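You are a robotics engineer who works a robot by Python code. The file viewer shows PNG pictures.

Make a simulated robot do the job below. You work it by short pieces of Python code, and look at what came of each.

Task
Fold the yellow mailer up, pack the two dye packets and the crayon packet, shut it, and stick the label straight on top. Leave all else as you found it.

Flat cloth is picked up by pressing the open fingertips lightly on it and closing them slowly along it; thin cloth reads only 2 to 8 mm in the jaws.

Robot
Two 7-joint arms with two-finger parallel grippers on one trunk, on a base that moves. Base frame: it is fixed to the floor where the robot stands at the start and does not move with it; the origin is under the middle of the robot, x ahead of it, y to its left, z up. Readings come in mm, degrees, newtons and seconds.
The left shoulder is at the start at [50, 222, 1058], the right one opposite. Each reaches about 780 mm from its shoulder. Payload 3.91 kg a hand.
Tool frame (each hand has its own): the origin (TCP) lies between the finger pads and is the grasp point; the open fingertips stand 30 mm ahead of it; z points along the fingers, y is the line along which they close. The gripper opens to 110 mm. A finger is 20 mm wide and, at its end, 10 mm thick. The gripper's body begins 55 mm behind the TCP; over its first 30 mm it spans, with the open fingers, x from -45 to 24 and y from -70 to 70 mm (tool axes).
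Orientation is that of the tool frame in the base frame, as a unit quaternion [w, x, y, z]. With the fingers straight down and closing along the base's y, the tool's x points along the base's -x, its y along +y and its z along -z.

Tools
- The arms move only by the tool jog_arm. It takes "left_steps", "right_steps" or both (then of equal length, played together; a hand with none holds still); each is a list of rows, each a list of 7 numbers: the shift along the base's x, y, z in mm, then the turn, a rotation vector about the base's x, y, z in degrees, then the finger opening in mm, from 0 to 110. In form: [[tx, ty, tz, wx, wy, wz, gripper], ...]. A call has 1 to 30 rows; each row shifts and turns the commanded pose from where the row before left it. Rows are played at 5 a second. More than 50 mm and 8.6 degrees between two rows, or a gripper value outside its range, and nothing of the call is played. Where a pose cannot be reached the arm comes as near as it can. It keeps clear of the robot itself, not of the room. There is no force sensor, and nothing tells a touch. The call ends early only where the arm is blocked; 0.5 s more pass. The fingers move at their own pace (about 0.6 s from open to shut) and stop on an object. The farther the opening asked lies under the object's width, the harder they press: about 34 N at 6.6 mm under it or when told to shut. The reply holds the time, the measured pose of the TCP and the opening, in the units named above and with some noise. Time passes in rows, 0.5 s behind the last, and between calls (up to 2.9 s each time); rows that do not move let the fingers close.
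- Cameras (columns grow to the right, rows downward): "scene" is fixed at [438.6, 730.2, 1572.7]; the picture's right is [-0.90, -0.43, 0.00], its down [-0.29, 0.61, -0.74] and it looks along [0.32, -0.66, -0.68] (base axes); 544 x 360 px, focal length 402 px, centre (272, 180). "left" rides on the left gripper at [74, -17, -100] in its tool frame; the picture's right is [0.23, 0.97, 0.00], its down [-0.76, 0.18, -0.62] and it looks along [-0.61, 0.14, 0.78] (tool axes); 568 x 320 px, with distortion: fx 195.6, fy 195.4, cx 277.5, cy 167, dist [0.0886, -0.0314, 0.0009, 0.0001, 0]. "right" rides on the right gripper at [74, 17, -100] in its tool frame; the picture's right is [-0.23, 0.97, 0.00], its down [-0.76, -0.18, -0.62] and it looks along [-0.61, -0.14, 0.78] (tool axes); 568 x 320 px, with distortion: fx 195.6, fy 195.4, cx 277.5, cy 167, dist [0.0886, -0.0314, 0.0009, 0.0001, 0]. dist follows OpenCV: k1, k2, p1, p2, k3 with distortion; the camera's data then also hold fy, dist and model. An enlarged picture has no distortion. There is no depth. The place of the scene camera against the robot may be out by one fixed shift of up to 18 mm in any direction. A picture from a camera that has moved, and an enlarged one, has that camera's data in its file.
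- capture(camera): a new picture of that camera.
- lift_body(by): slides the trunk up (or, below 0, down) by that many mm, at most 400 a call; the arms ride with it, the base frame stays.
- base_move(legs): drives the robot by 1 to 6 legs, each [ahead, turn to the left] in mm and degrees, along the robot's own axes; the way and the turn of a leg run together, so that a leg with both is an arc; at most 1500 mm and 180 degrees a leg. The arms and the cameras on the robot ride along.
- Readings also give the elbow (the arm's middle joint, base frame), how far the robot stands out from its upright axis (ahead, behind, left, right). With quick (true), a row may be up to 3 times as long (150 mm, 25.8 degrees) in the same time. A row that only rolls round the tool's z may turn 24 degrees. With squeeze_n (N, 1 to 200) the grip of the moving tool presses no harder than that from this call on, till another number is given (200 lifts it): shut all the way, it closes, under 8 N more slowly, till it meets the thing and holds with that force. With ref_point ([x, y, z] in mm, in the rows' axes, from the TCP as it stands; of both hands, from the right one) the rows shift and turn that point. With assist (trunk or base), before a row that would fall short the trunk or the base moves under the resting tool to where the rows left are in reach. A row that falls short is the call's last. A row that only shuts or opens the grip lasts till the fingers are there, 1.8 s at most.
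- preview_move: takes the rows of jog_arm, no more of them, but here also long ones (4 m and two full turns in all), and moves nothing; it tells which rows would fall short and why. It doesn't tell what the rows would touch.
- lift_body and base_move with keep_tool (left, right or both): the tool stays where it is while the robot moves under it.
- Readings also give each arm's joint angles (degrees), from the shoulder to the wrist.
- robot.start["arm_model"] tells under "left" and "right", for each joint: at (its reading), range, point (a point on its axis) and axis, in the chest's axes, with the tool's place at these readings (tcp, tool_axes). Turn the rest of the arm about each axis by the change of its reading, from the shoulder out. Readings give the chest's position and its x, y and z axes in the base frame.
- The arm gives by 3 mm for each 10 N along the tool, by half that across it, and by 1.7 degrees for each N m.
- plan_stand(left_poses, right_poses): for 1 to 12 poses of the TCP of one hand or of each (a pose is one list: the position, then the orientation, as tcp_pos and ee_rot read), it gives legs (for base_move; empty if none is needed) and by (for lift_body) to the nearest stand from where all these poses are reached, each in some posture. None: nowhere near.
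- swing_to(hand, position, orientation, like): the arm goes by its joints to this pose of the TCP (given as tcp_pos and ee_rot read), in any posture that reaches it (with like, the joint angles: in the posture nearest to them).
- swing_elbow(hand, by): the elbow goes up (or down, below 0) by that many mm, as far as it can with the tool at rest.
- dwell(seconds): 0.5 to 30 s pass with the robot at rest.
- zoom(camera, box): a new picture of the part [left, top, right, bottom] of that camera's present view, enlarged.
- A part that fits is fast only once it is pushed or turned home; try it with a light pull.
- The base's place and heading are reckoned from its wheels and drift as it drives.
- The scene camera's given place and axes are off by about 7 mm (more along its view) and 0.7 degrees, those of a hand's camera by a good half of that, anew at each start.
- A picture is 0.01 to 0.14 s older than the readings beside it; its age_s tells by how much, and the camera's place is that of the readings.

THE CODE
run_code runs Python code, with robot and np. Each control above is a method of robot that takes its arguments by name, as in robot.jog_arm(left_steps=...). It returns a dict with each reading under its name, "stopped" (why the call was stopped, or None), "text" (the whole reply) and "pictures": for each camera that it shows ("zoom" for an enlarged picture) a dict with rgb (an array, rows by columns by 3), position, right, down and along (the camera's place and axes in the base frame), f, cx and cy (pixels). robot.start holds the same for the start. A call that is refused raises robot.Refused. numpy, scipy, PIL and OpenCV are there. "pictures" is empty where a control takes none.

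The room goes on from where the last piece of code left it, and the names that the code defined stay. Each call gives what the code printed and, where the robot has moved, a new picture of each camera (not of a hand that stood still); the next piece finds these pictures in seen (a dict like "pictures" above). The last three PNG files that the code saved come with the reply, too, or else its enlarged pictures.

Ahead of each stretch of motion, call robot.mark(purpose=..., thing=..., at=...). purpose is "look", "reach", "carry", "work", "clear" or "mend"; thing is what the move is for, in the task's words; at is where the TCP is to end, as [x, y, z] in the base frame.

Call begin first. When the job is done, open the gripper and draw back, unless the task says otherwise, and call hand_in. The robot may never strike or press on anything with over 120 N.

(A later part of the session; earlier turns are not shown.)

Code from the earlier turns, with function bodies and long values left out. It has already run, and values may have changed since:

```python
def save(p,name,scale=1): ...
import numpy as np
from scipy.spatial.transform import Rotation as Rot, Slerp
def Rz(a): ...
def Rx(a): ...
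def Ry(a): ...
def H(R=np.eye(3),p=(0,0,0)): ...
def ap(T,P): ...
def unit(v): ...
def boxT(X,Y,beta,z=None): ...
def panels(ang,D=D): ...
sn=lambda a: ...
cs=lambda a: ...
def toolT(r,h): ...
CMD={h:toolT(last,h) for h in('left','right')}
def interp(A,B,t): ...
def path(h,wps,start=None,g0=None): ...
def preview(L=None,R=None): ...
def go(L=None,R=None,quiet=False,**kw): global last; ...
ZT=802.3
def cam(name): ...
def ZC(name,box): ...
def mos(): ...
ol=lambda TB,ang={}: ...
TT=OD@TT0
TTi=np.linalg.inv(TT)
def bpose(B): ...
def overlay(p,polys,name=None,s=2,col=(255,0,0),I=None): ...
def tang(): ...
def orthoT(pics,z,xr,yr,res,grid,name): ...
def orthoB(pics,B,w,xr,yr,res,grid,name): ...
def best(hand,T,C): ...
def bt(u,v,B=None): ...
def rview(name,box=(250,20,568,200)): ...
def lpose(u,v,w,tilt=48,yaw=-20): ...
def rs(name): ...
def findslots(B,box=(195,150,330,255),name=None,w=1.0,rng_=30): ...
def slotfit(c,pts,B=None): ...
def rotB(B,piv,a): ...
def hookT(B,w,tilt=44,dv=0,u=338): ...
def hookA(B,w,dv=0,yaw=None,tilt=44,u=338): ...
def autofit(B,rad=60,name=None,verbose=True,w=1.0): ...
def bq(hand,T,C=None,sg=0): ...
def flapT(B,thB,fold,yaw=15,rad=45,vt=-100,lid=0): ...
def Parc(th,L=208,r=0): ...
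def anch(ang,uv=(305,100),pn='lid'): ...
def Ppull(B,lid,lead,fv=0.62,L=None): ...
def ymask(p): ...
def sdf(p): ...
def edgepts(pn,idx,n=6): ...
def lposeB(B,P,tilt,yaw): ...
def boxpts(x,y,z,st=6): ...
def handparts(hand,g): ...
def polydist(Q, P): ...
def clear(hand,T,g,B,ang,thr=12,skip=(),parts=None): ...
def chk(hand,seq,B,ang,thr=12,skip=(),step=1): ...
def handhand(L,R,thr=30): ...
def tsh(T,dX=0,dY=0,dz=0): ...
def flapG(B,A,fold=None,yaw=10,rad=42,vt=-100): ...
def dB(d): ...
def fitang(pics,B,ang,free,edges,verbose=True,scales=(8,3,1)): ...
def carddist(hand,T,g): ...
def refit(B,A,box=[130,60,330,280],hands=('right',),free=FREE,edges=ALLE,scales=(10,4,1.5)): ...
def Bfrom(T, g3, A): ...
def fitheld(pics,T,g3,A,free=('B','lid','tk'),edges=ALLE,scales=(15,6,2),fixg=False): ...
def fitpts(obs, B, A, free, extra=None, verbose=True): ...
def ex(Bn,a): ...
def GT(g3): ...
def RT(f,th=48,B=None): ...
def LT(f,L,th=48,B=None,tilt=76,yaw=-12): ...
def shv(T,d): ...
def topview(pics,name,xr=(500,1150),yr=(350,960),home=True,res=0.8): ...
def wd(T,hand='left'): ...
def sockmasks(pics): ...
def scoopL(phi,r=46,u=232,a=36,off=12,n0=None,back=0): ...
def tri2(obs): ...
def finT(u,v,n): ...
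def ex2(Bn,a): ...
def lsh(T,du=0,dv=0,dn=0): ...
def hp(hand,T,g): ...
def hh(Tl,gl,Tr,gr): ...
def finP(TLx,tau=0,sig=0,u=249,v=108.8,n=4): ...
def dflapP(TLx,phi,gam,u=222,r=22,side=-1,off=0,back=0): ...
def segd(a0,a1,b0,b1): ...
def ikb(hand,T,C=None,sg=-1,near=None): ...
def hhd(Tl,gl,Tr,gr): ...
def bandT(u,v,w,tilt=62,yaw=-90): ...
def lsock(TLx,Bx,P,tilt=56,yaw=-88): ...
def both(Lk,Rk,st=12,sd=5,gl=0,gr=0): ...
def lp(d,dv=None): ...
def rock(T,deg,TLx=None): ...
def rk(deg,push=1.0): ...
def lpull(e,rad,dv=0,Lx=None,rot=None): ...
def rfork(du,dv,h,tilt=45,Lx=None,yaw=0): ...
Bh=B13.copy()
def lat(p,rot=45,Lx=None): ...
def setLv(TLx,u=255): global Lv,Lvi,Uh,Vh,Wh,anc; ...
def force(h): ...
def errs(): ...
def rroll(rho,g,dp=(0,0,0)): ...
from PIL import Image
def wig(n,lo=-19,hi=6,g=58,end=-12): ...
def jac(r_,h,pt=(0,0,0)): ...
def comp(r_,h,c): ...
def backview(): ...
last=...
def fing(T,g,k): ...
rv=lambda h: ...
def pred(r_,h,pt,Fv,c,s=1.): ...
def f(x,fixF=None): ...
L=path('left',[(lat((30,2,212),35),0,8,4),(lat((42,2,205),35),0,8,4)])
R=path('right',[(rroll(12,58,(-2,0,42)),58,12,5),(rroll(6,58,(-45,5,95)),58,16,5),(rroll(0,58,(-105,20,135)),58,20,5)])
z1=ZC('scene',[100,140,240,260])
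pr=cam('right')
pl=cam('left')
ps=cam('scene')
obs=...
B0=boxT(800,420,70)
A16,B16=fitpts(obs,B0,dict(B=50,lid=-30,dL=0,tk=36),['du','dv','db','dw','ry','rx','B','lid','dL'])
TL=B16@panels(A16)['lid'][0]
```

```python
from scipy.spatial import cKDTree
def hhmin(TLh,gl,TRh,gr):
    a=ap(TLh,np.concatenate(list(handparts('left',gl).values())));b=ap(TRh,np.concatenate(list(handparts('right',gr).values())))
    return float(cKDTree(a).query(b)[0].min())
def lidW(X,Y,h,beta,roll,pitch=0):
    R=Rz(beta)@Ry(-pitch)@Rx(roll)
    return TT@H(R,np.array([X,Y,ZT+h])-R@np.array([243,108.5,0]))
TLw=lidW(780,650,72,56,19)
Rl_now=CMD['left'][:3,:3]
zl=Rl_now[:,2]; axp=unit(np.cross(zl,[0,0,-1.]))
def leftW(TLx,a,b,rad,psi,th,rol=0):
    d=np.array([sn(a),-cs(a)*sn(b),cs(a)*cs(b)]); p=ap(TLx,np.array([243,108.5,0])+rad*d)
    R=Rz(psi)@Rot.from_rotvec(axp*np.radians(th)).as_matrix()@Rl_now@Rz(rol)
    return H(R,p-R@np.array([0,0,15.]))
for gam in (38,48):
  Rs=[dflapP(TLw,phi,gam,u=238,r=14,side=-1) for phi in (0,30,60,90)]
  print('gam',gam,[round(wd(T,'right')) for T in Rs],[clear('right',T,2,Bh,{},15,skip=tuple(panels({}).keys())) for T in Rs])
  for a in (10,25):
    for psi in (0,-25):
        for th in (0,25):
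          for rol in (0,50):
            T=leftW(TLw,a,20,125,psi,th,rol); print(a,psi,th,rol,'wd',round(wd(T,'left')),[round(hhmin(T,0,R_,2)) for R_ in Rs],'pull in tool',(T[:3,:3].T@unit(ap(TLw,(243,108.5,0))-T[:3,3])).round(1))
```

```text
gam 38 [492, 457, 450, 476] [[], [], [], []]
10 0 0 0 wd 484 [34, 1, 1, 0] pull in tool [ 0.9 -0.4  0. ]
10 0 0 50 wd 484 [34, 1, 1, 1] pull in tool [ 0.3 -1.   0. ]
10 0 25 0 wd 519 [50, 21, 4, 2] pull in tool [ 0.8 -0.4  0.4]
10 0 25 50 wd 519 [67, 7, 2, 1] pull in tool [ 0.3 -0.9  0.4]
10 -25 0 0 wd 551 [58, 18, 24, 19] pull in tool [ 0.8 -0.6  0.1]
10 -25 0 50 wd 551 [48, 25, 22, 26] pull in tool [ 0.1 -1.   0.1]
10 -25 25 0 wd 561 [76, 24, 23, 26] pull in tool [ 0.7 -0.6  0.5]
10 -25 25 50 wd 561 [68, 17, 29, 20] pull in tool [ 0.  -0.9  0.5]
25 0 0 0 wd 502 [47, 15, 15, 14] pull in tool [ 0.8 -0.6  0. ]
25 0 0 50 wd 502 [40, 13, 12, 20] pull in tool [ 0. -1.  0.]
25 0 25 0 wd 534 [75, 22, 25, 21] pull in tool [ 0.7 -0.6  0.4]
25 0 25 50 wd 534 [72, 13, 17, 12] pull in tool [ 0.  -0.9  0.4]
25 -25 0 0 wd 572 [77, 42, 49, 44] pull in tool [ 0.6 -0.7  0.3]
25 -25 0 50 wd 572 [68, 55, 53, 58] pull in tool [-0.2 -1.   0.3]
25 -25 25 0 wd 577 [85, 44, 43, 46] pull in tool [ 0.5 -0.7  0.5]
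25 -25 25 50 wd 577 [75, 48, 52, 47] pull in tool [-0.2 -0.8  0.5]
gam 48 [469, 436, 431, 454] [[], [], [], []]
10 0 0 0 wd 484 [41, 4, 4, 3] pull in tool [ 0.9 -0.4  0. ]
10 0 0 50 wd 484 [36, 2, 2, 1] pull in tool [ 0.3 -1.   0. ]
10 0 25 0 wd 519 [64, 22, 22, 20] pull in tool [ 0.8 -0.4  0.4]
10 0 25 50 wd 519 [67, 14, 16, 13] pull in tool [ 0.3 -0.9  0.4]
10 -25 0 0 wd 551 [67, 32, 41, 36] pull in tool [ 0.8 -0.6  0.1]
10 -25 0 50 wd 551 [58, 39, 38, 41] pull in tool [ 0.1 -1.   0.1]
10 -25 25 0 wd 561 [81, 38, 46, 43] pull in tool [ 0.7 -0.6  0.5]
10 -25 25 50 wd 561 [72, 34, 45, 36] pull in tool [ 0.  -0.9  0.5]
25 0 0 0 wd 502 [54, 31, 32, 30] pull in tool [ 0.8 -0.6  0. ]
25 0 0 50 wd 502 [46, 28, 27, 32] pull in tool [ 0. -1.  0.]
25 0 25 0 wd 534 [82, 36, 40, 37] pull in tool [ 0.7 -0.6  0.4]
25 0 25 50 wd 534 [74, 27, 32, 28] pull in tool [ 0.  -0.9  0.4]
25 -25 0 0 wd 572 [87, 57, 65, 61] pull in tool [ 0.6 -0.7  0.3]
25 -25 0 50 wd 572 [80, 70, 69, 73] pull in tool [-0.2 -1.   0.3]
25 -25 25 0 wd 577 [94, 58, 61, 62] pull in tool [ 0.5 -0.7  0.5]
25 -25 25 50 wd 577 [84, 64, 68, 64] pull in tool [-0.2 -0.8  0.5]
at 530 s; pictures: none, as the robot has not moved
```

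```python
GAM=38
G=lambda TLx,phi,back=0,off=0:dflapP(TLx,phi,GAM,u=256,r=17,side=-1,back=back,off=off)
phi0=A16['dL']
Tpre=G(TL,phi0,back=85)
Tm=interp(CMD['right'],Tpre,0.55); Tm=shv(Tm,TL[:3,2]*55+TL[:3,1]*25)
R=path('right',[(Tm,56,22,8.4),(Tpre,52,22,8.4)])
R2=path('right',[(G(TL,phi0),40,15,8)],start=Tpre,g0=52)
print(len(R)); chk('right',R+R2,B16,A16,thr=10); handhand(None,R+R2); preview(None,R+R2)
```

```text
11
right 15 [('cam', 'eBL', 4)]
right 16 [('cam', 'eBL', 0)]
hand-hand min 28 at row 16
preview 17 rows: every row is in reach
at 533 s; pictures: scene
```

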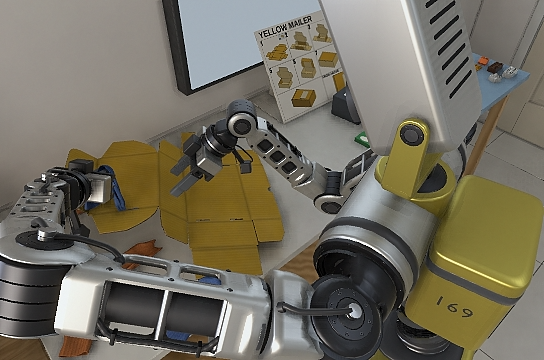

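```python
GAM=35
Tpre=G(TL,phi0+8,back=85)
Tm=interp(CMD['right'],Tpre,0.55); Tm=shv(Tm,TL[:3,2]*45+TL[:3,1]*25)
R=path('right',[(Tm,56,22,8.4),(Tpre,52,22,8.4)])
R2=path('right',[(G(TL,phi0+8),40,15,8)],start=Tpre,g0=52)
chk('right',R+R2,B16,A16,thr=10); handhand(None,R+R2)
robot.mark(purpose='mend',thing='blue sock caught in the mailer',at=[float(x) for x in R2[-1][0][:3,3]])
r=go(None,R)
z1=ZC('scene',[100,140,240,260]); save(z1,'z1.png',2)
pr=cam('right'); pl=cam('left'); ps=cam('scene'); overlay(pr,ol(B16,A16),'r.png'); overlay(z1,ol(B16,A16),'z1.png')
```

```text
right 15 [('cam', 'eBL', 4)]
hand-hand min 10 at row 15
>> right joints allow a turn about the tool's z of: [90.0, -210.0]
left tcp [1030.   347.3 1022. ] err [-2.48  1.07  5.27] rot err [-0.44 -0.16 -0.1 ] grip 3.1 q [113.0, 33.6, -136.5, 79.9, 11.2, 22.3, 85.7]
right tcp [891.7 398.4 948. ] err [-1.96  0.7   1.46] rot err [ 0.1  -0.26  0.16] grip 52.5 q [44.7, -18.2, -81.4, 74.0, -38.2, -93.5, 4.6]
t 535.8 chest [409.8, 301.0, 1154.6] stopped None
at 537 s; pictures: scene, right, r.png, z1.png
```

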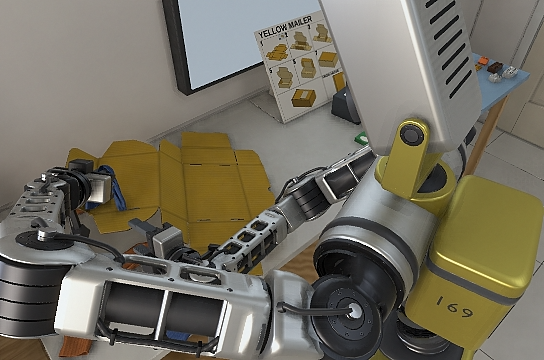

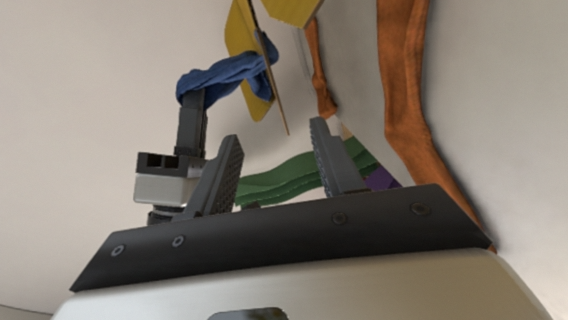

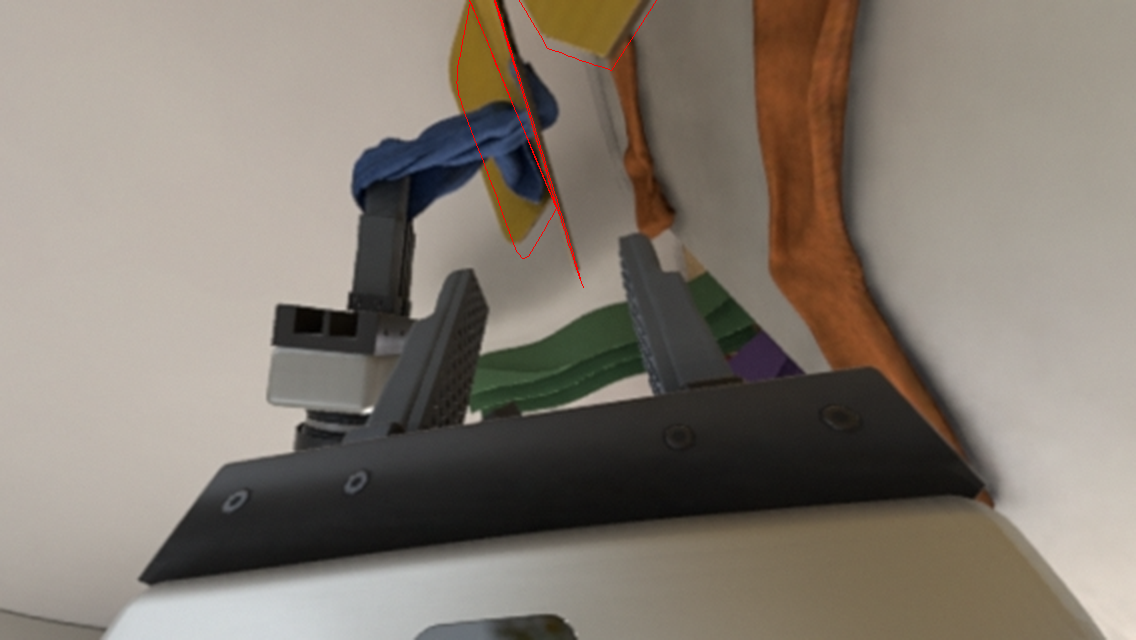

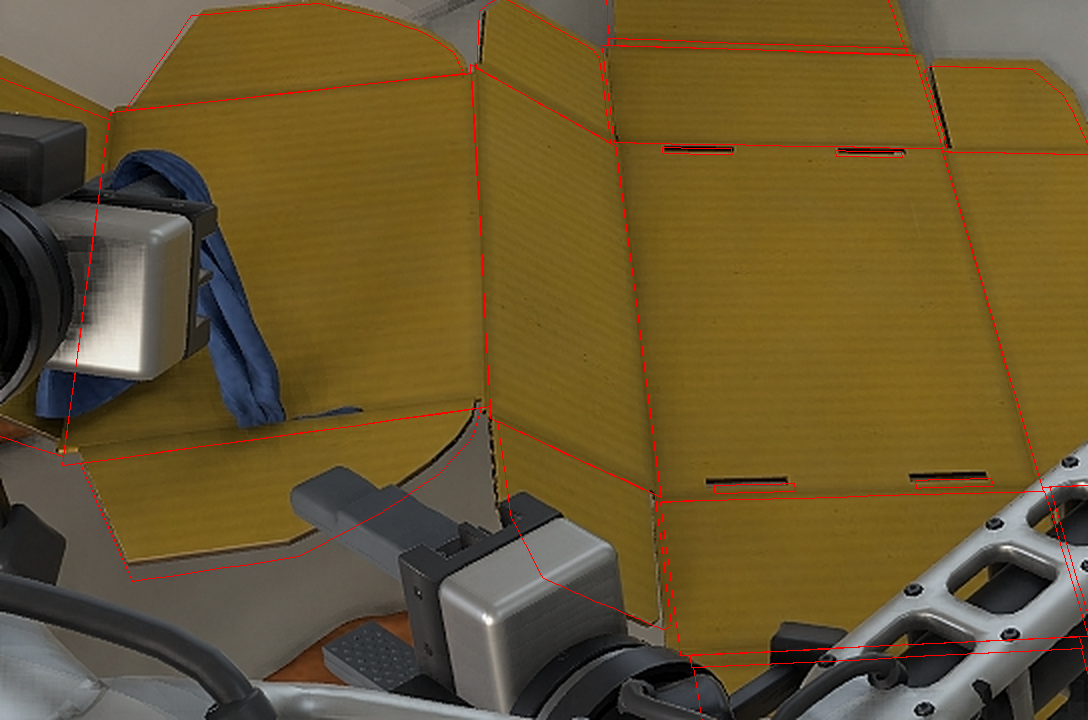

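```python
obs=[(z1,(478,399),'lid',(155.5,108.5)),(z1,(468,68),'lid',(155.5,-108.5)),(z1,(58,451),'lid',(305,108.5)),(z1,(114,108),'lid',(305,-106)),
(z1,(127,562),'dL',(275.5,177)),(z1,(292,541),'dL',(224,177)),(z1,(655,492),'base',(77,116)),(z1,(1043,483),'base',(-77,116)),(z1,(947,148),'base',(-77,-116)),
(pr,(578,270),'dL',(275.5,177)),(pr,(548,197),'lid',(305,108.5)),(pr,(604,56),'eBL',(84,187.5))]
A16,B16=fitpts(obs,B16,A16,['du','dv','db','dw','ry','rx','B','lid','dL']); TL=B16@panels(A16)['lid'][0]; phi0=A16['dL']
def rotabout(T,R,pt): 
    p=ap(T,pt); Rn=R@T[:3,:3]; return H(Rn,p-Rn@np.array(pt,float))
Tly=rotabout(CMD['left'],Rz(-22),(0,0,15))
R=path('right',[(G(TL,phi0+6),34,14,8),(None,0,8),(None,0,8)])
L=path('left',[(Tly,0,10,5)])
handhand(L,R); chk('right',R,B16,A16,thr=5,skip=(('f+','dL'),('f-','dL'))); print(wd(Tly,'left'))
robot.mark(purpose='mend',thing='blue sock caught in the mailer',at=[float(x) for x in R[-1][0][:3,3]])
r=go(L,R)
z1=ZC('scene',[100,140,240,260]); pr=cam('right'); pl=cam('left'); overlay(pr,ol(B16,A16),'r.png'); overlay(z1,ol(B16,A16),'z1.png')
```

```text
{'du': 11.3, 'dv': 32.4, 'db': -2.1, 'dw': 32.1, 'ry': -0.0, 'rx': 3.8, 'B': 43.1, 'lid': -61.7, 'dL': -12.4} res [  0. -51.  11. -31. -11.   0.   7.  13.   0.  31.  -7.  13. -20. -13.  -2.  -4.   2.   6. -10.  62. -17.  58.   1.  -2.]
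hand-hand min 27 at row 4
right 0 [('hous', 'iL', 1)]
right 1 [('hous', 'iL', 1)]
right 2 [('hous', 'iL', 5)]
right 3 [('cam', 'eBL', 4)]
right 4 [('cam', 'eBL', 1)]
right 5 [('cam', 'eBL', 1)]
right 6 [('cam', 'eBL', 1)]
539.5633825571598
>> left joints allow a turn about the tool's z of: [270.0, -100.0]
>> right joints allow a turn about the tool's z of: [0.0, -180.0]
left tcp [1034.8  349.2 1023.3] err [-2.38  1.64  6.57] rot err [-0.34  0.19 -0.17] grip 3.1 q [102.0, 28.6, -126.6, 54.7, 1.7, 55.9, 80.4]
right tcp [959.1 393.1 957.9] err [ 1.46  0.6  -0.72] rot err [ 0.25  0.03 -0.19] grip 0.1 q [60.0, -22.0, -92.3, 55.9, -24.5, -89.0, 3.4]
t 539.6 chest [409.9, 301.2, 1154.7] stopped None
at 540 s; pictures: scene, right, left, r.png, z1.png
```

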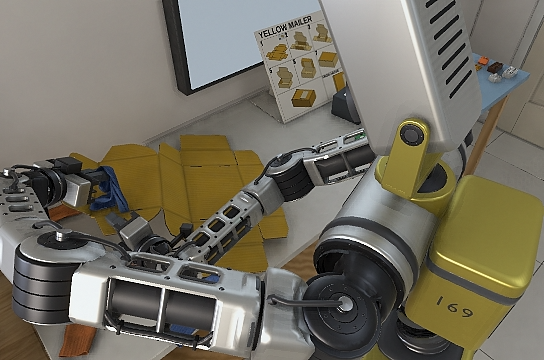

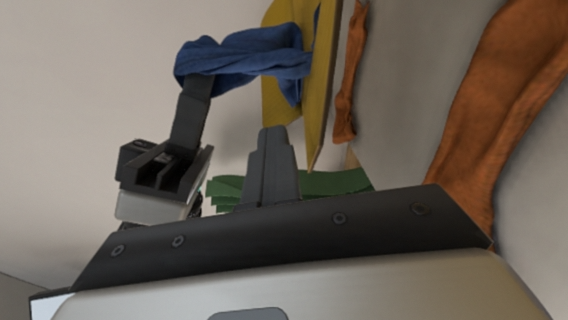

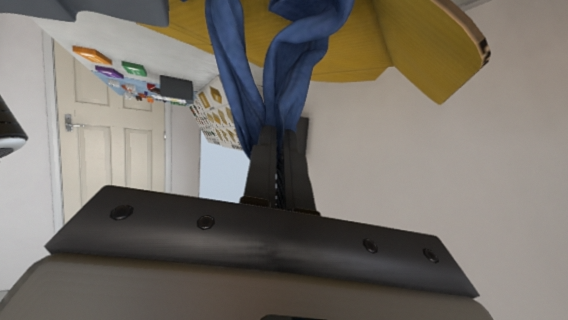

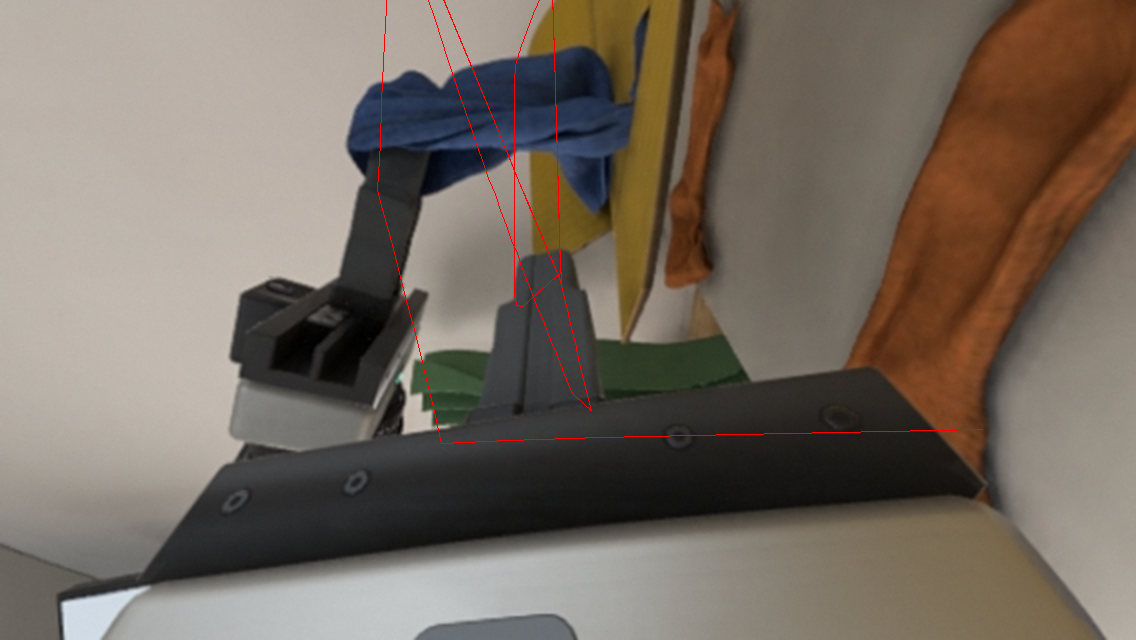

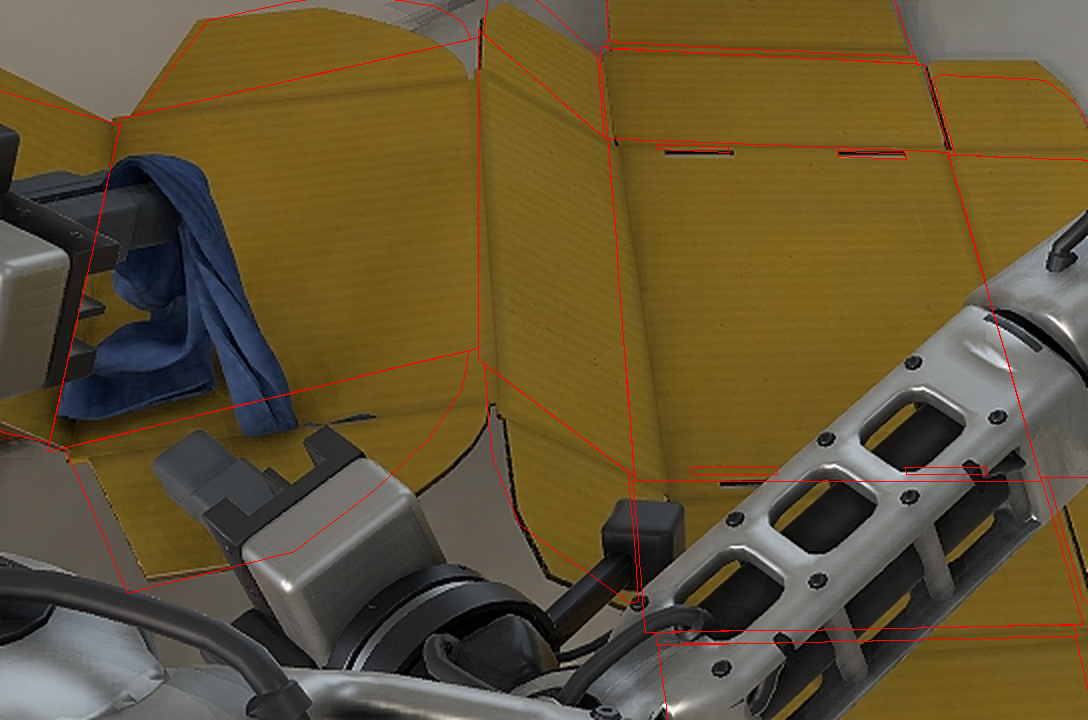

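```python
obs=[(z1,(493,404),'lid',(155.5,108.5)),(z1,(470,76),'lid',(155.5,-108.5)),(z1,(68,459),'lid',(305,108.5)),(z1,(115,118),'lid',(305,-106)),
(z1,(148,576),'dL',(275.5,177)),(z1,(668,497),'base',(77,116)),(z1,(948,150),'base',(-77,-116)),(z1,(617,143),'base',(77,-116)),
(pr,(625,342),'dL',(275.5,177)),(pr,(611,231),'lid',(305,108.5))]
A16,B16=fitpts(obs,boxT(788,462,62,838)@H(Ry(-13)),dict(B=33,lid=-43,dL=4,tk=36),['du','dv','db','dw','ry','rx','B','lid','dL']); TL=B16@panels(A16)['lid'][0]; phi0=A16['dL']
print('anchor',ap(TTi@TL,(243,108.5,0))); print(np.linalg.inv(TL)@toolT(last,'right'))
overlay(pr,ol(B16,A16),'r.png'); overlay(z1,ol(B16,A16),'z1.png')
```

```text
{'du': -1.9, 'dv': -5.0, 'db': -0.1, 'dw': -2.5, 'ry': 0.5, 'rx': 3.2, 'B': 32.5, 'lid': -41.5, 'dL': 4.4} res [ 2. -0.  4.  0.  1.  2. -1. -1. -8. -2. -0. -3. -4. -0.  2.  2.  3.  0. -0.  3.]
anchor [799.7  699.95 918.47]
[[ -0.82  -0.16   0.55 239.96]
 [ -0.55  -0.04  -0.83 176.84]
 [  0.16  -0.99  -0.06  36.98]
 [  0.     0.     0.     1.  ]]
at 540 s; pictures: r.png, z1.png
```

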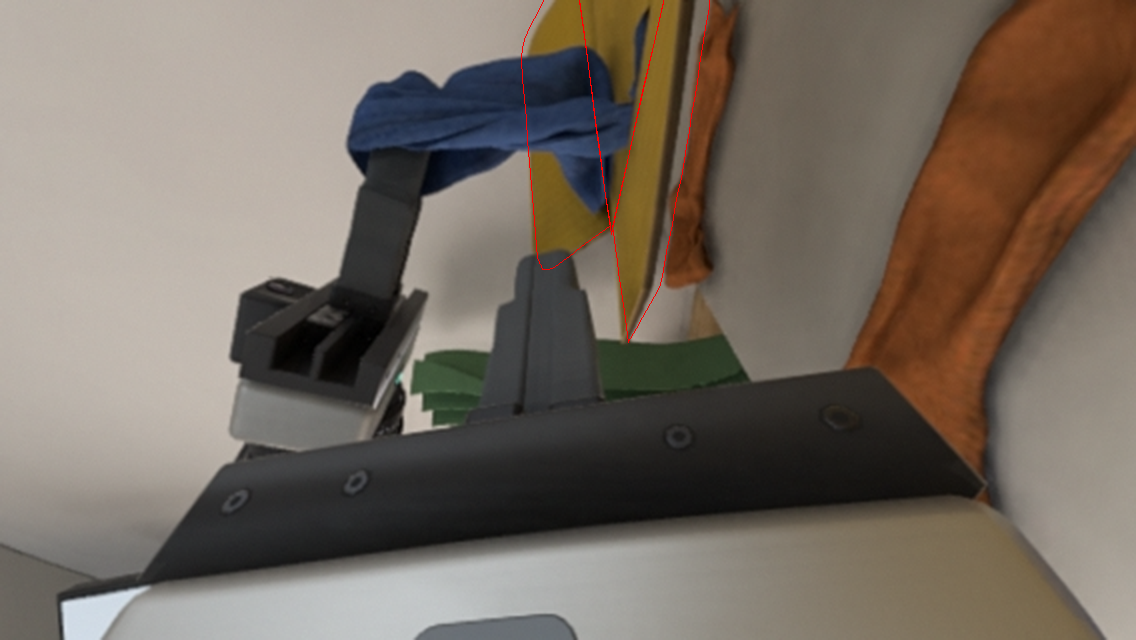

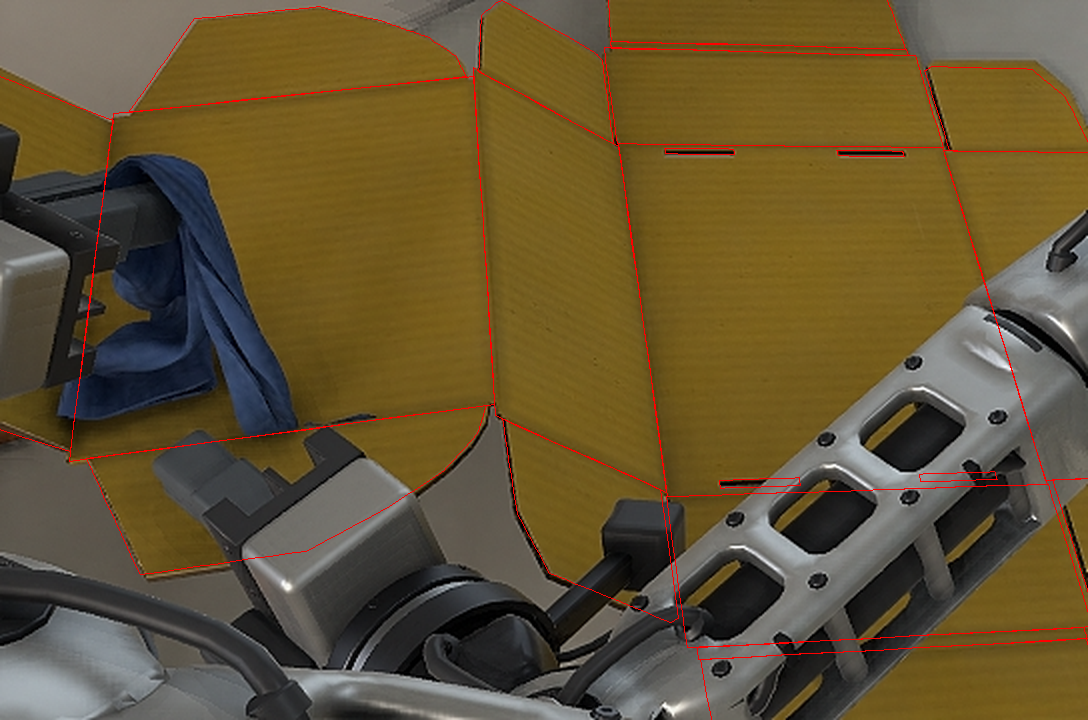

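```python
G=lambda TLx,phi,back=0,off=0:dflapP(TLx,phi,GAM,u=250,r=17,side=-1,back=back,off=off)
Tb=CMD['right']@H(np.eye(3),(0,0,-50))
R=path('right',[(Tb,10,18,8),(G(TL,phi0+8,back=80),46,12,8),(G(TL,phi0+7),34,16,8),(None,0,8),(None,0,8)])
handhand(None,R); chk('right',R,B16,A16,thr=5)
robot.mark(purpose='mend',thing='blue sock caught in the mailer',at=[float(x) for x in R[-1][0][:3,3]])
r=go(None,R)
z1=ZC('scene',[100,140,240,260]); pr=cam('right'); pl=cam('left'); overlay(pr,ol(B16,A16),'r.png'); overlay(z1,ol(B16,A16),'z1.png')
```

```text
hand-hand min 28 at row 11
right 11 [('cam', 'eBL', 5)]
right 12 [('f+', 'dL', 0), ('f-', 'dL', 1), ('cam', 'eBL', 5)]
right 13 [('f+', 'dL', 0), ('f-', 'dL', 1), ('cam', 'eBL', 5)]
>> right joints allow a turn about the tool's z of: [120.0, -210.0]
left tcp [1035.   349.2 1022.9] err [-2.18  1.64  6.17] rot err [-0.34  0.19 -0.17] grip 3.1 q [102.0, 28.5, -126.6, 54.6, 1.7, 55.9, 80.5]
right tcp [970.  369.5 927.4] err [-1.77 -0.32  0.11] rot err [-0.1   0.04 -0.13] grip 2.2 q [57.7, -16.6, -89.2, 59.1, -22.8, -83.3, 17.4]
t 543.8 chest [408.1, 303.2, 1155.1] stopped None
at 544 s; pictures: scene, right, r.png, z1.png
```

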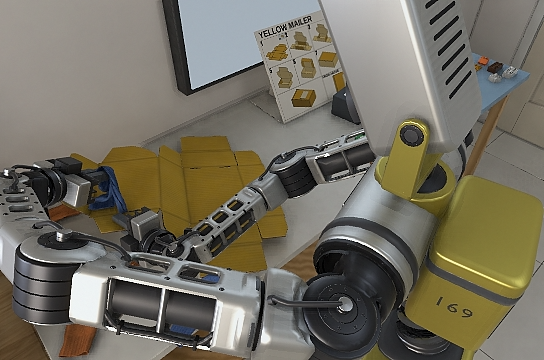

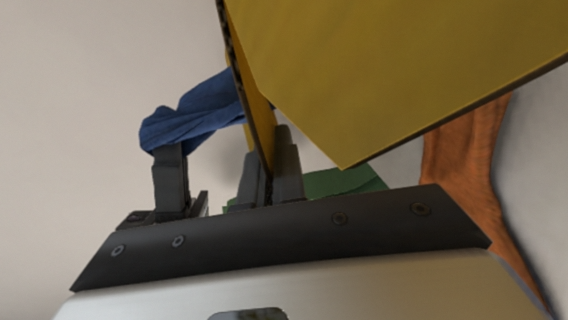

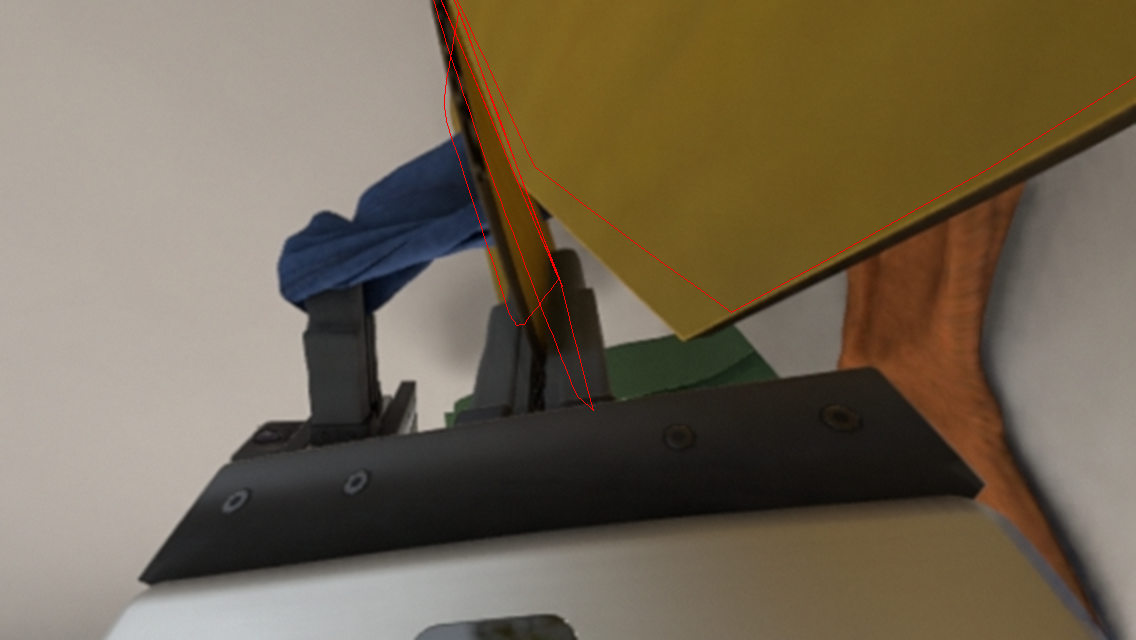

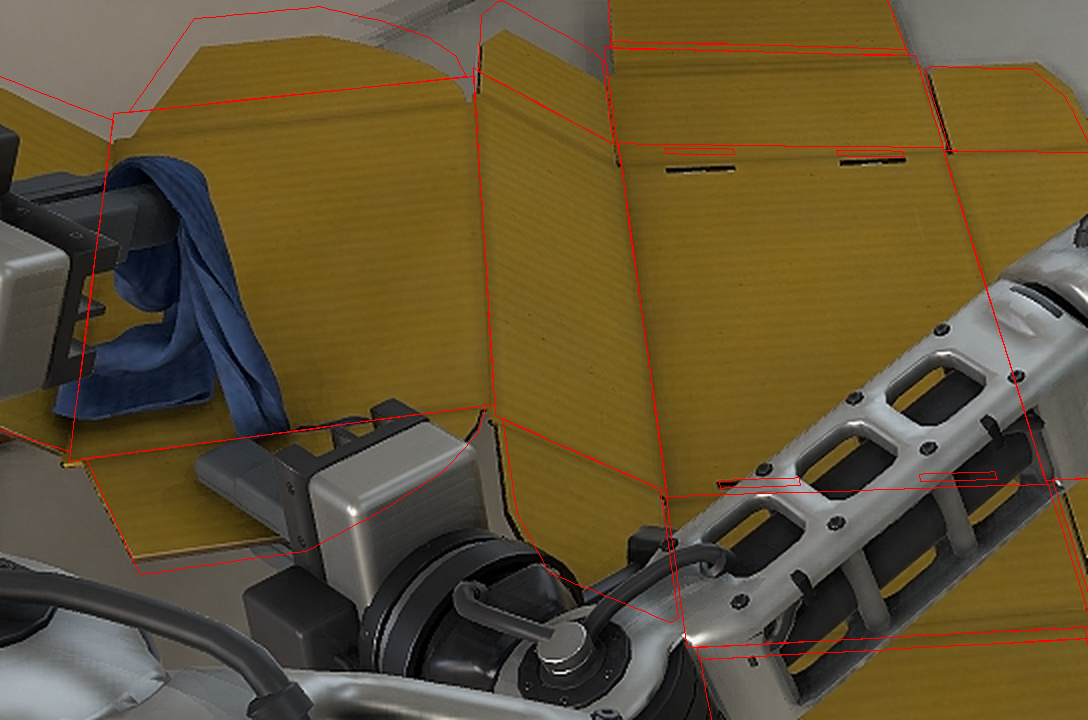

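```python
TLw=lidW(775,655,75,58,0)
def leftW(TLx,a,b,rad,psi,th,rol=0):
    d=np.array([sn(a),-cs(a)*sn(b),cs(a)*cs(b)]); p=ap(TLx,np.array([235,108.5,0])+rad*d)
    R=Rz(psi)@Rot.from_rotvec(axp*np.radians(th)).as_matrix()@Rl_now@Rz(rol)
    return H(R,p-R@np.array([0,0,15.]))
Rs=[G(TLw,al) for al in (20,45,70,90,105)]
print([round(wd(T,'right')) for T in Rs],[clear('right',T,2,Bh,{},15,skip=tuple(panels({}).keys())) for T in Rs])
for a in (20,30):
  for b in (30,42):
    for psi in (-22,-35):
        for th in (0,20):
            T=leftW(TLw,a,b,135,psi,th,10); print(a,b,psi,th,'wd',round(wd(T,'left')),[round(hhmin(T,0,R_,2)) for R_ in Rs],'pull in tool',(T[:3,:3].T@unit(ap(TLw,(243,108.5,0))-T[:3,3])).round(1))
```

```text
[504, 475, 466, 476, 492] [[], [], [], [], []]
20 30 -22 0 wd 542 [54, 19, 27, 24, 21] pull in tool [ 0.6 -0.7  0.3]
20 30 -22 20 wd 550 [66, 28, 22, 27, 24] pull in tool [ 0.5 -0.7  0.6]
20 30 -35 0 wd 582 [69, 36, 41, 23, 24] pull in tool [ 0.6 -0.7  0.4]
20 30 -35 20 wd 579 [79, 41, 37, 26, 24] pull in tool [ 0.4 -0.7  0.6]
20 42 -22 0 wd 559 [64, 24, 15, 19, 16] pull in tool [ 0.6 -0.8  0.1]
20 42 -22 20 wd 566 [77, 33, 11, 19, 18] pull in tool [ 0.5 -0.8  0.4]
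20 42 -35 0 wd 598 [81, 35, 32, 34, 23] pull in tool [ 0.5 -0.8  0.3]
20 42 -35 20 wd 595 [90, 42, 24, 32, 25] pull in tool [ 0.4 -0.8  0.5]
30 30 -22 0 wd 556 [64, 32, 41, 41, 34] pull in tool [ 0.5 -0.8  0.4]
30 30 -22 20 wd 561 [73, 38, 36, 40, 36] pull in tool [ 0.4 -0.7  0.6]
30 30 -35 0 wd 596 [78, 48, 59, 46, 44] pull in tool [ 0.4 -0.8  0.5]
30 30 -35 20 wd 590 [86, 48, 51, 49, 46] pull in tool [ 0.2 -0.7  0.7]
30 42 -22 0 wd 571 [73, 34, 29, 33, 29] pull in tool [ 0.4 -0.9  0.2]
30 42 -22 20 wd 576 [83, 42, 24, 32, 31] pull in tool [ 0.4 -0.8  0.4]
30 42 -35 0 wd 610 [86, 45, 47, 49, 45] pull in tool [ 0.3 -0.9  0.3]
30 42 -35 20 wd 605 [94, 48, 39, 45, 42] pull in tool [ 0.2 -0.8  0.5]
at 544 s; pictures: none, as the robot has not moved
```

```python
LW=lambda rad,a=24,b=30:leftW(TLw,a,b,rad,-24,10,0)
Lv=TLw@H(np.eye(3),(235,108.5,0)); Lvi=np.linalg.inv(Lv)
L,R=both([LW(100)],[G(TLw,50)],st=12,sd=5)
handhand(L,R); preview(L,R)
robot.mark(purpose='mend',thing='blue sock caught in the mailer',at=[float(x) for x in R[-1][0][:3,3]])
r=go(L,R); print(errs())
z1=ZC('scene',[100,140,240,260]); save(z1,'z1.png',2); save(cam('right'),'r.png',2); save(cam('left'),'l.png',2)
```

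```text
hand-hand min 5 at row 7
preview 8 rows: every row is in reach
>> left joints allow a turn about the tool's z of: [280.0, -90.0]
>> right joints allow a turn about the tool's z of: [120.0, -240.0]
left tcp [1017.8  305.7  966.2] err [-0.89 -1.3   0.85] rot err [-0.39 -0.04 -0.19] grip 3.1 q [98.2, 22.6, -124.8, 56.4, -11.3, 49.5, 88.3]
right tcp [941.  330.1 908.5] err [-1.17  0.55  0.33] rot err [-0.9  -0.67  0.15] grip 2.4 q [51.6, -5.0, -70.7, 80.8, -2.0, -85.9, 14.6]
t 545.9 chest [409.6, 302.7, 1156.5] stopped None
{'left': array([-1.5, -0.5,  0.9]), 'right': array([-0.6,  1.1,  0.3])}
at 546 s; pictures: scene, right, left, z1.png, r.png, l.png
```

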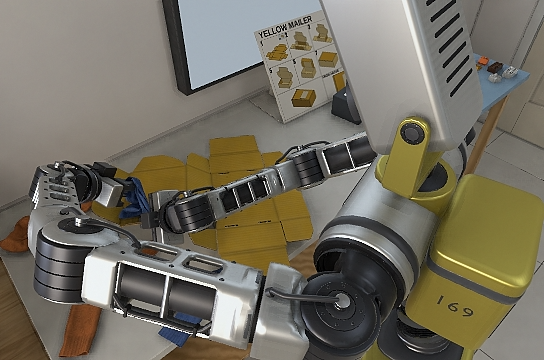

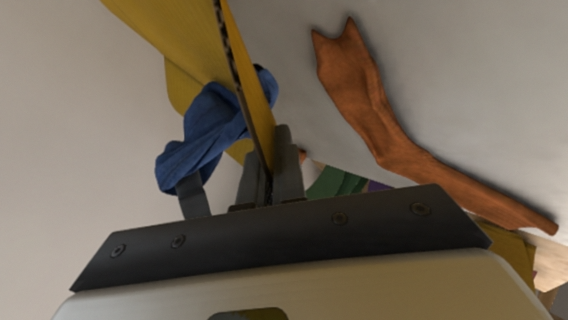

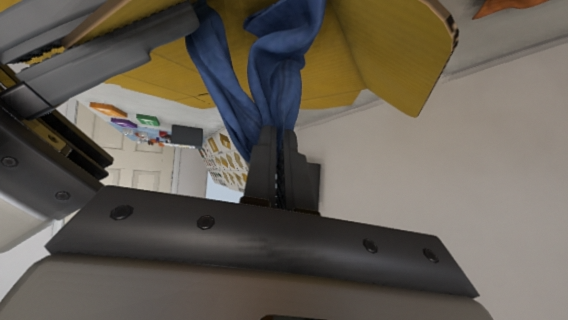

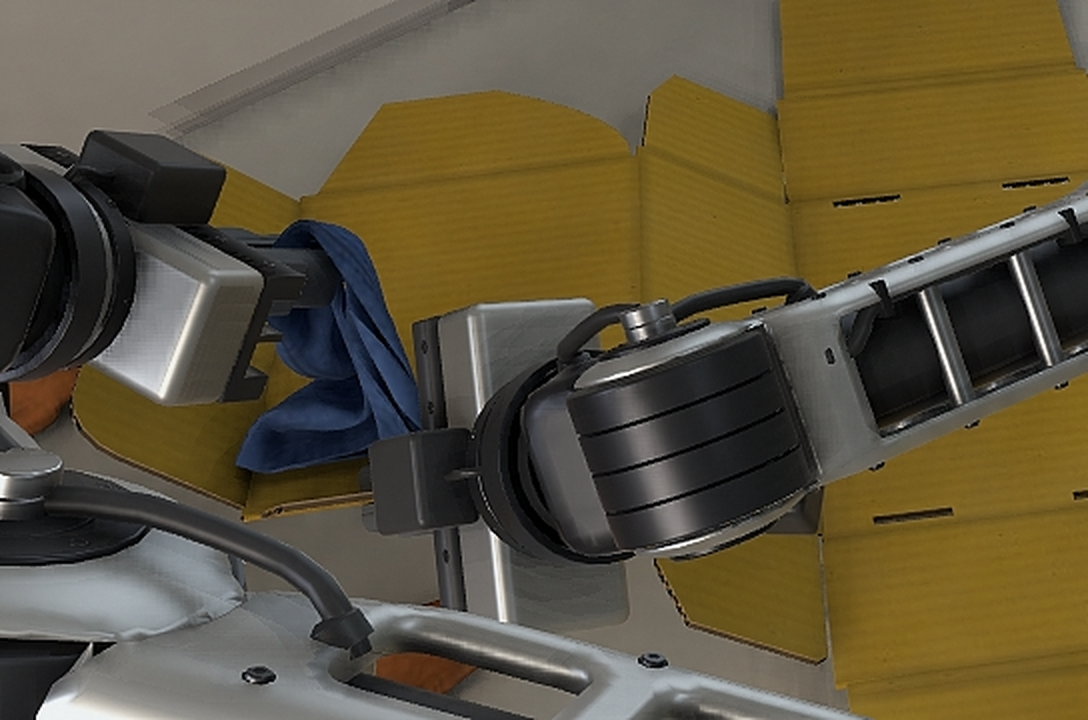

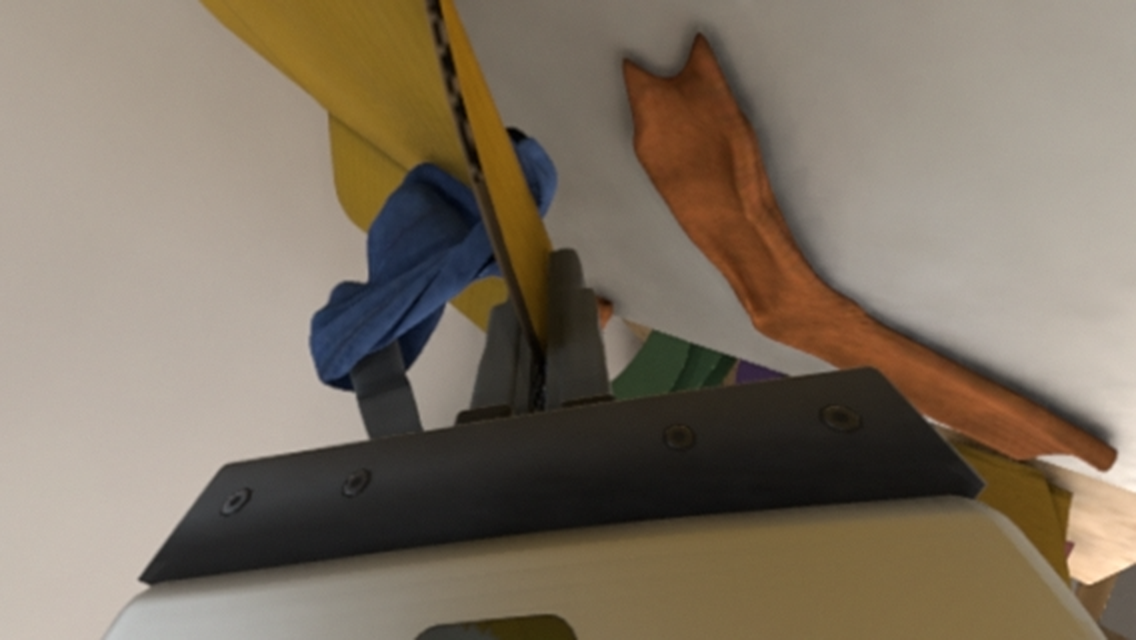

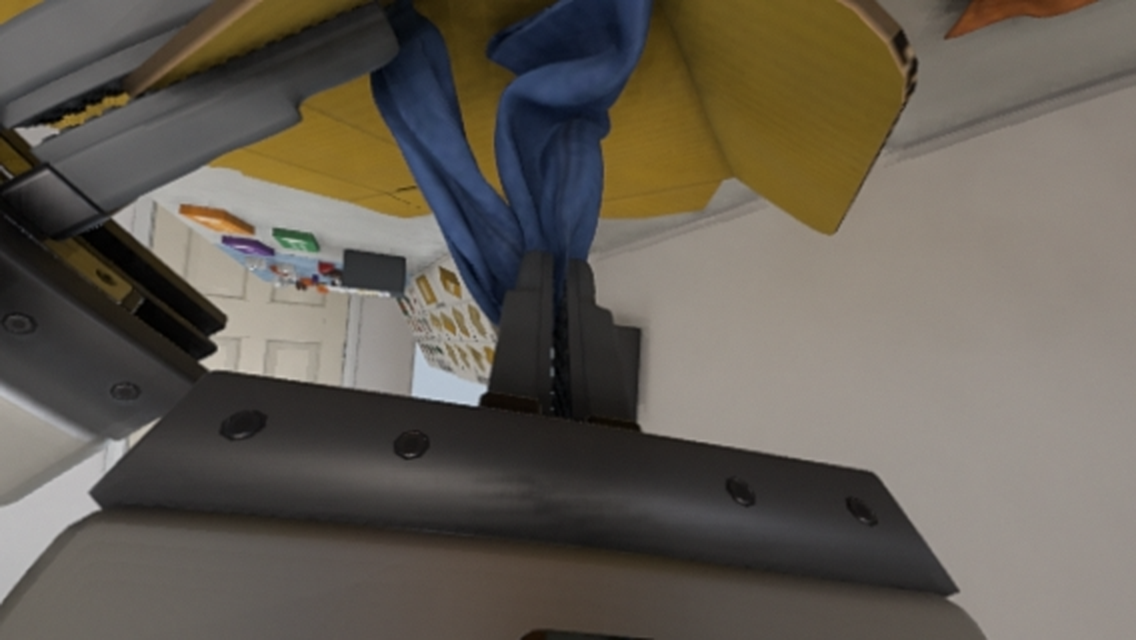

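```python
def backview(): return ZC('right',[235,45,305,135])['rgb'][:,120:450]
ims=[backview()]; rad=100
robot.mark(purpose='mend',thing='blue sock caught in the mailer',at=[float(x) for x in LW(135)[:3,3]])
for k in range(5):
    rad+=14 if k<1 else 8
    r=go(path('left',[(LW(rad),0,8,4)]),None,quiet=True)
    e=errs(); print(rad,e,Lvi[:3,:3]@rv('right'),last['left_gripper_width'],last['right_gripper_width']); ims.append(backview())
    if np.linalg.norm(e['left'])>7.5 or last['right_gripper_width']>4 or r['stopped']: break
Image.fromarray(np.concatenate(ims,1)).save('a.png')
```

```text
>> left joints allow a turn about the tool's z of: [280.0, -90.0]
114 {'left': array([-1.5, -0.7, -0.7]), 'right': array([-0.4,  0.6,  0.7])} [-0.79 -0.11 -0.04] 3.1 2.4
>> left joints allow a turn about the tool's z of: [280.0, -90.0]
122 {'left': array([-0.9,  0.2, -1.8]), 'right': array([-0.4,  0.8,  0.8])} [-0.75 -0.11  0.14] 3.1 2.4
>> left joints allow a turn about the tool's z of: [280.0, -90.0]
130 {'left': array([-1.5, -0.7, -0.7]), 'right': array([0.6, 1.3, 2.1])} [-1.04 -0.29  0.15] 3.1 2.4
>> left joints allow a turn about the tool's z of: [280.0, -90.0]
138 {'left': array([-0.1,  0.5, -4.3]), 'right': array([-0. , -0.4,  3. ])} [-1.14 -0.42  0.04] 3.1 2.4
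>> left joints allow a turn about the tool's z of: [270.0, -90.0]
146 {'left': array([-2.1,  1.8, -4.2]), 'right': array([ 0.4, -0.9,  4.6])} [-1.49 -0.52 -0.12] 3.2 2.5
at 550 s; pictures: scene, right, left, a.png
```

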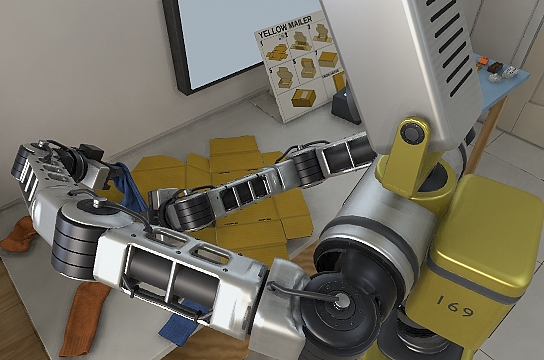

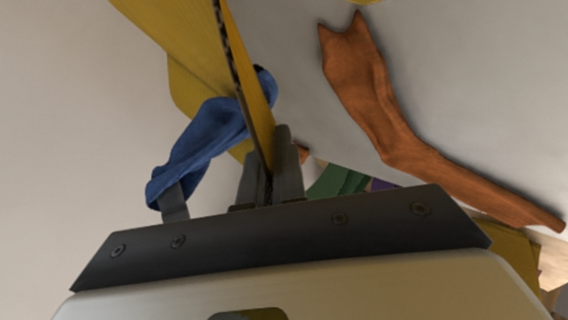

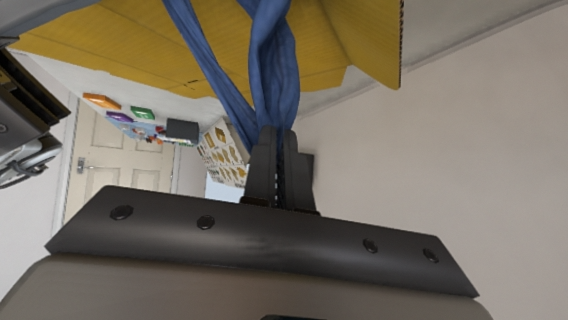

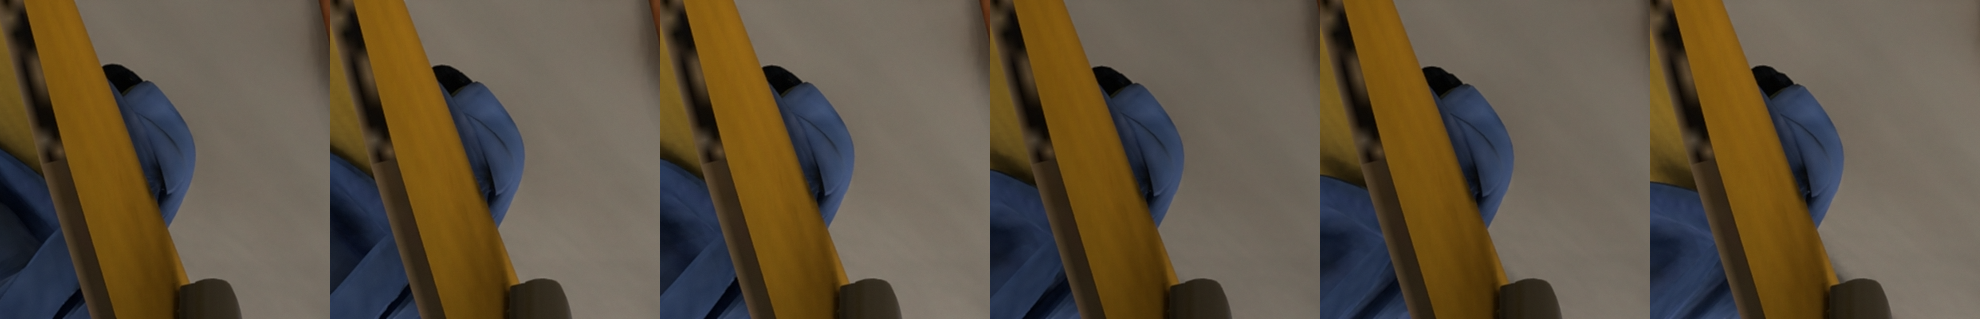

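```python
def setcfg(rad,k):
    # anchor is drawn toward the robot as the sock stretches
    global TLw
    TLw=lidW(775-0.55*(rad-146),655-0.1*(rad-146),75,58,0)
    return LW(rad)
ims=[backview()]
robot.mark(purpose='mend',thing='blue sock caught in the mailer',at=[float(x) for x in LW(170)[:3,3]])
for k in range(7):
    rad+=8; Tl_=setcfg(rad,k)
    if wd(Tl_,'left')>582: print('reach'); rad-=8; setcfg(rad,k); break
    L,R=both([Tl_],[G(TLw,50)],st=8,sd=4)
    r=go(L,R,quiet=True)
    e=errs(); print(rad,e,Lvi[:3,:3]@rv('right'),last['left_gripper_width'],last['right_gripper_width']); ims.append(backview())
    if np.linalg.norm(e['left'])>13 or last['right_gripper_width']>3.3 or r['stopped']: break
Image.fromarray(np.concatenate(ims[-6:],1)).save('a.png')
```

```text
>> left joints allow a turn about the tool's z of: [270.0, -90.0]
>> right joints allow a turn about the tool's z of: [110.0, -240.0]
154 {'left': array([-3.3,  2.6, -8.4]), 'right': array([ 0.9, -3.8,  4.6])} [-1.74 -0.7   0.07] 3.2 2.6
>> left joints allow a turn about the tool's z of: [270.0, -90.0]
>> right joints allow a turn about the tool's z of: [110.0, -240.0]
162 {'left': array([-2.4,  1.9, -8.9]), 'right': array([ 0.7, -3.4,  6.6])} [-2.12 -0.95  0.24] 3.2 3.2
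>> left joints allow a turn about the tool's z of: [280.0, -90.0]
>> right joints allow a turn about the tool's z of: [110.0, -240.0]
170 {'left': array([ -4.5,   4.2, -10.6]), 'right': array([ 2.5, -3.8,  8.7])} [-2.39 -1.18  0.16] 3.2 3.6
at 552 s; pictures: scene, right, left, a.png
```

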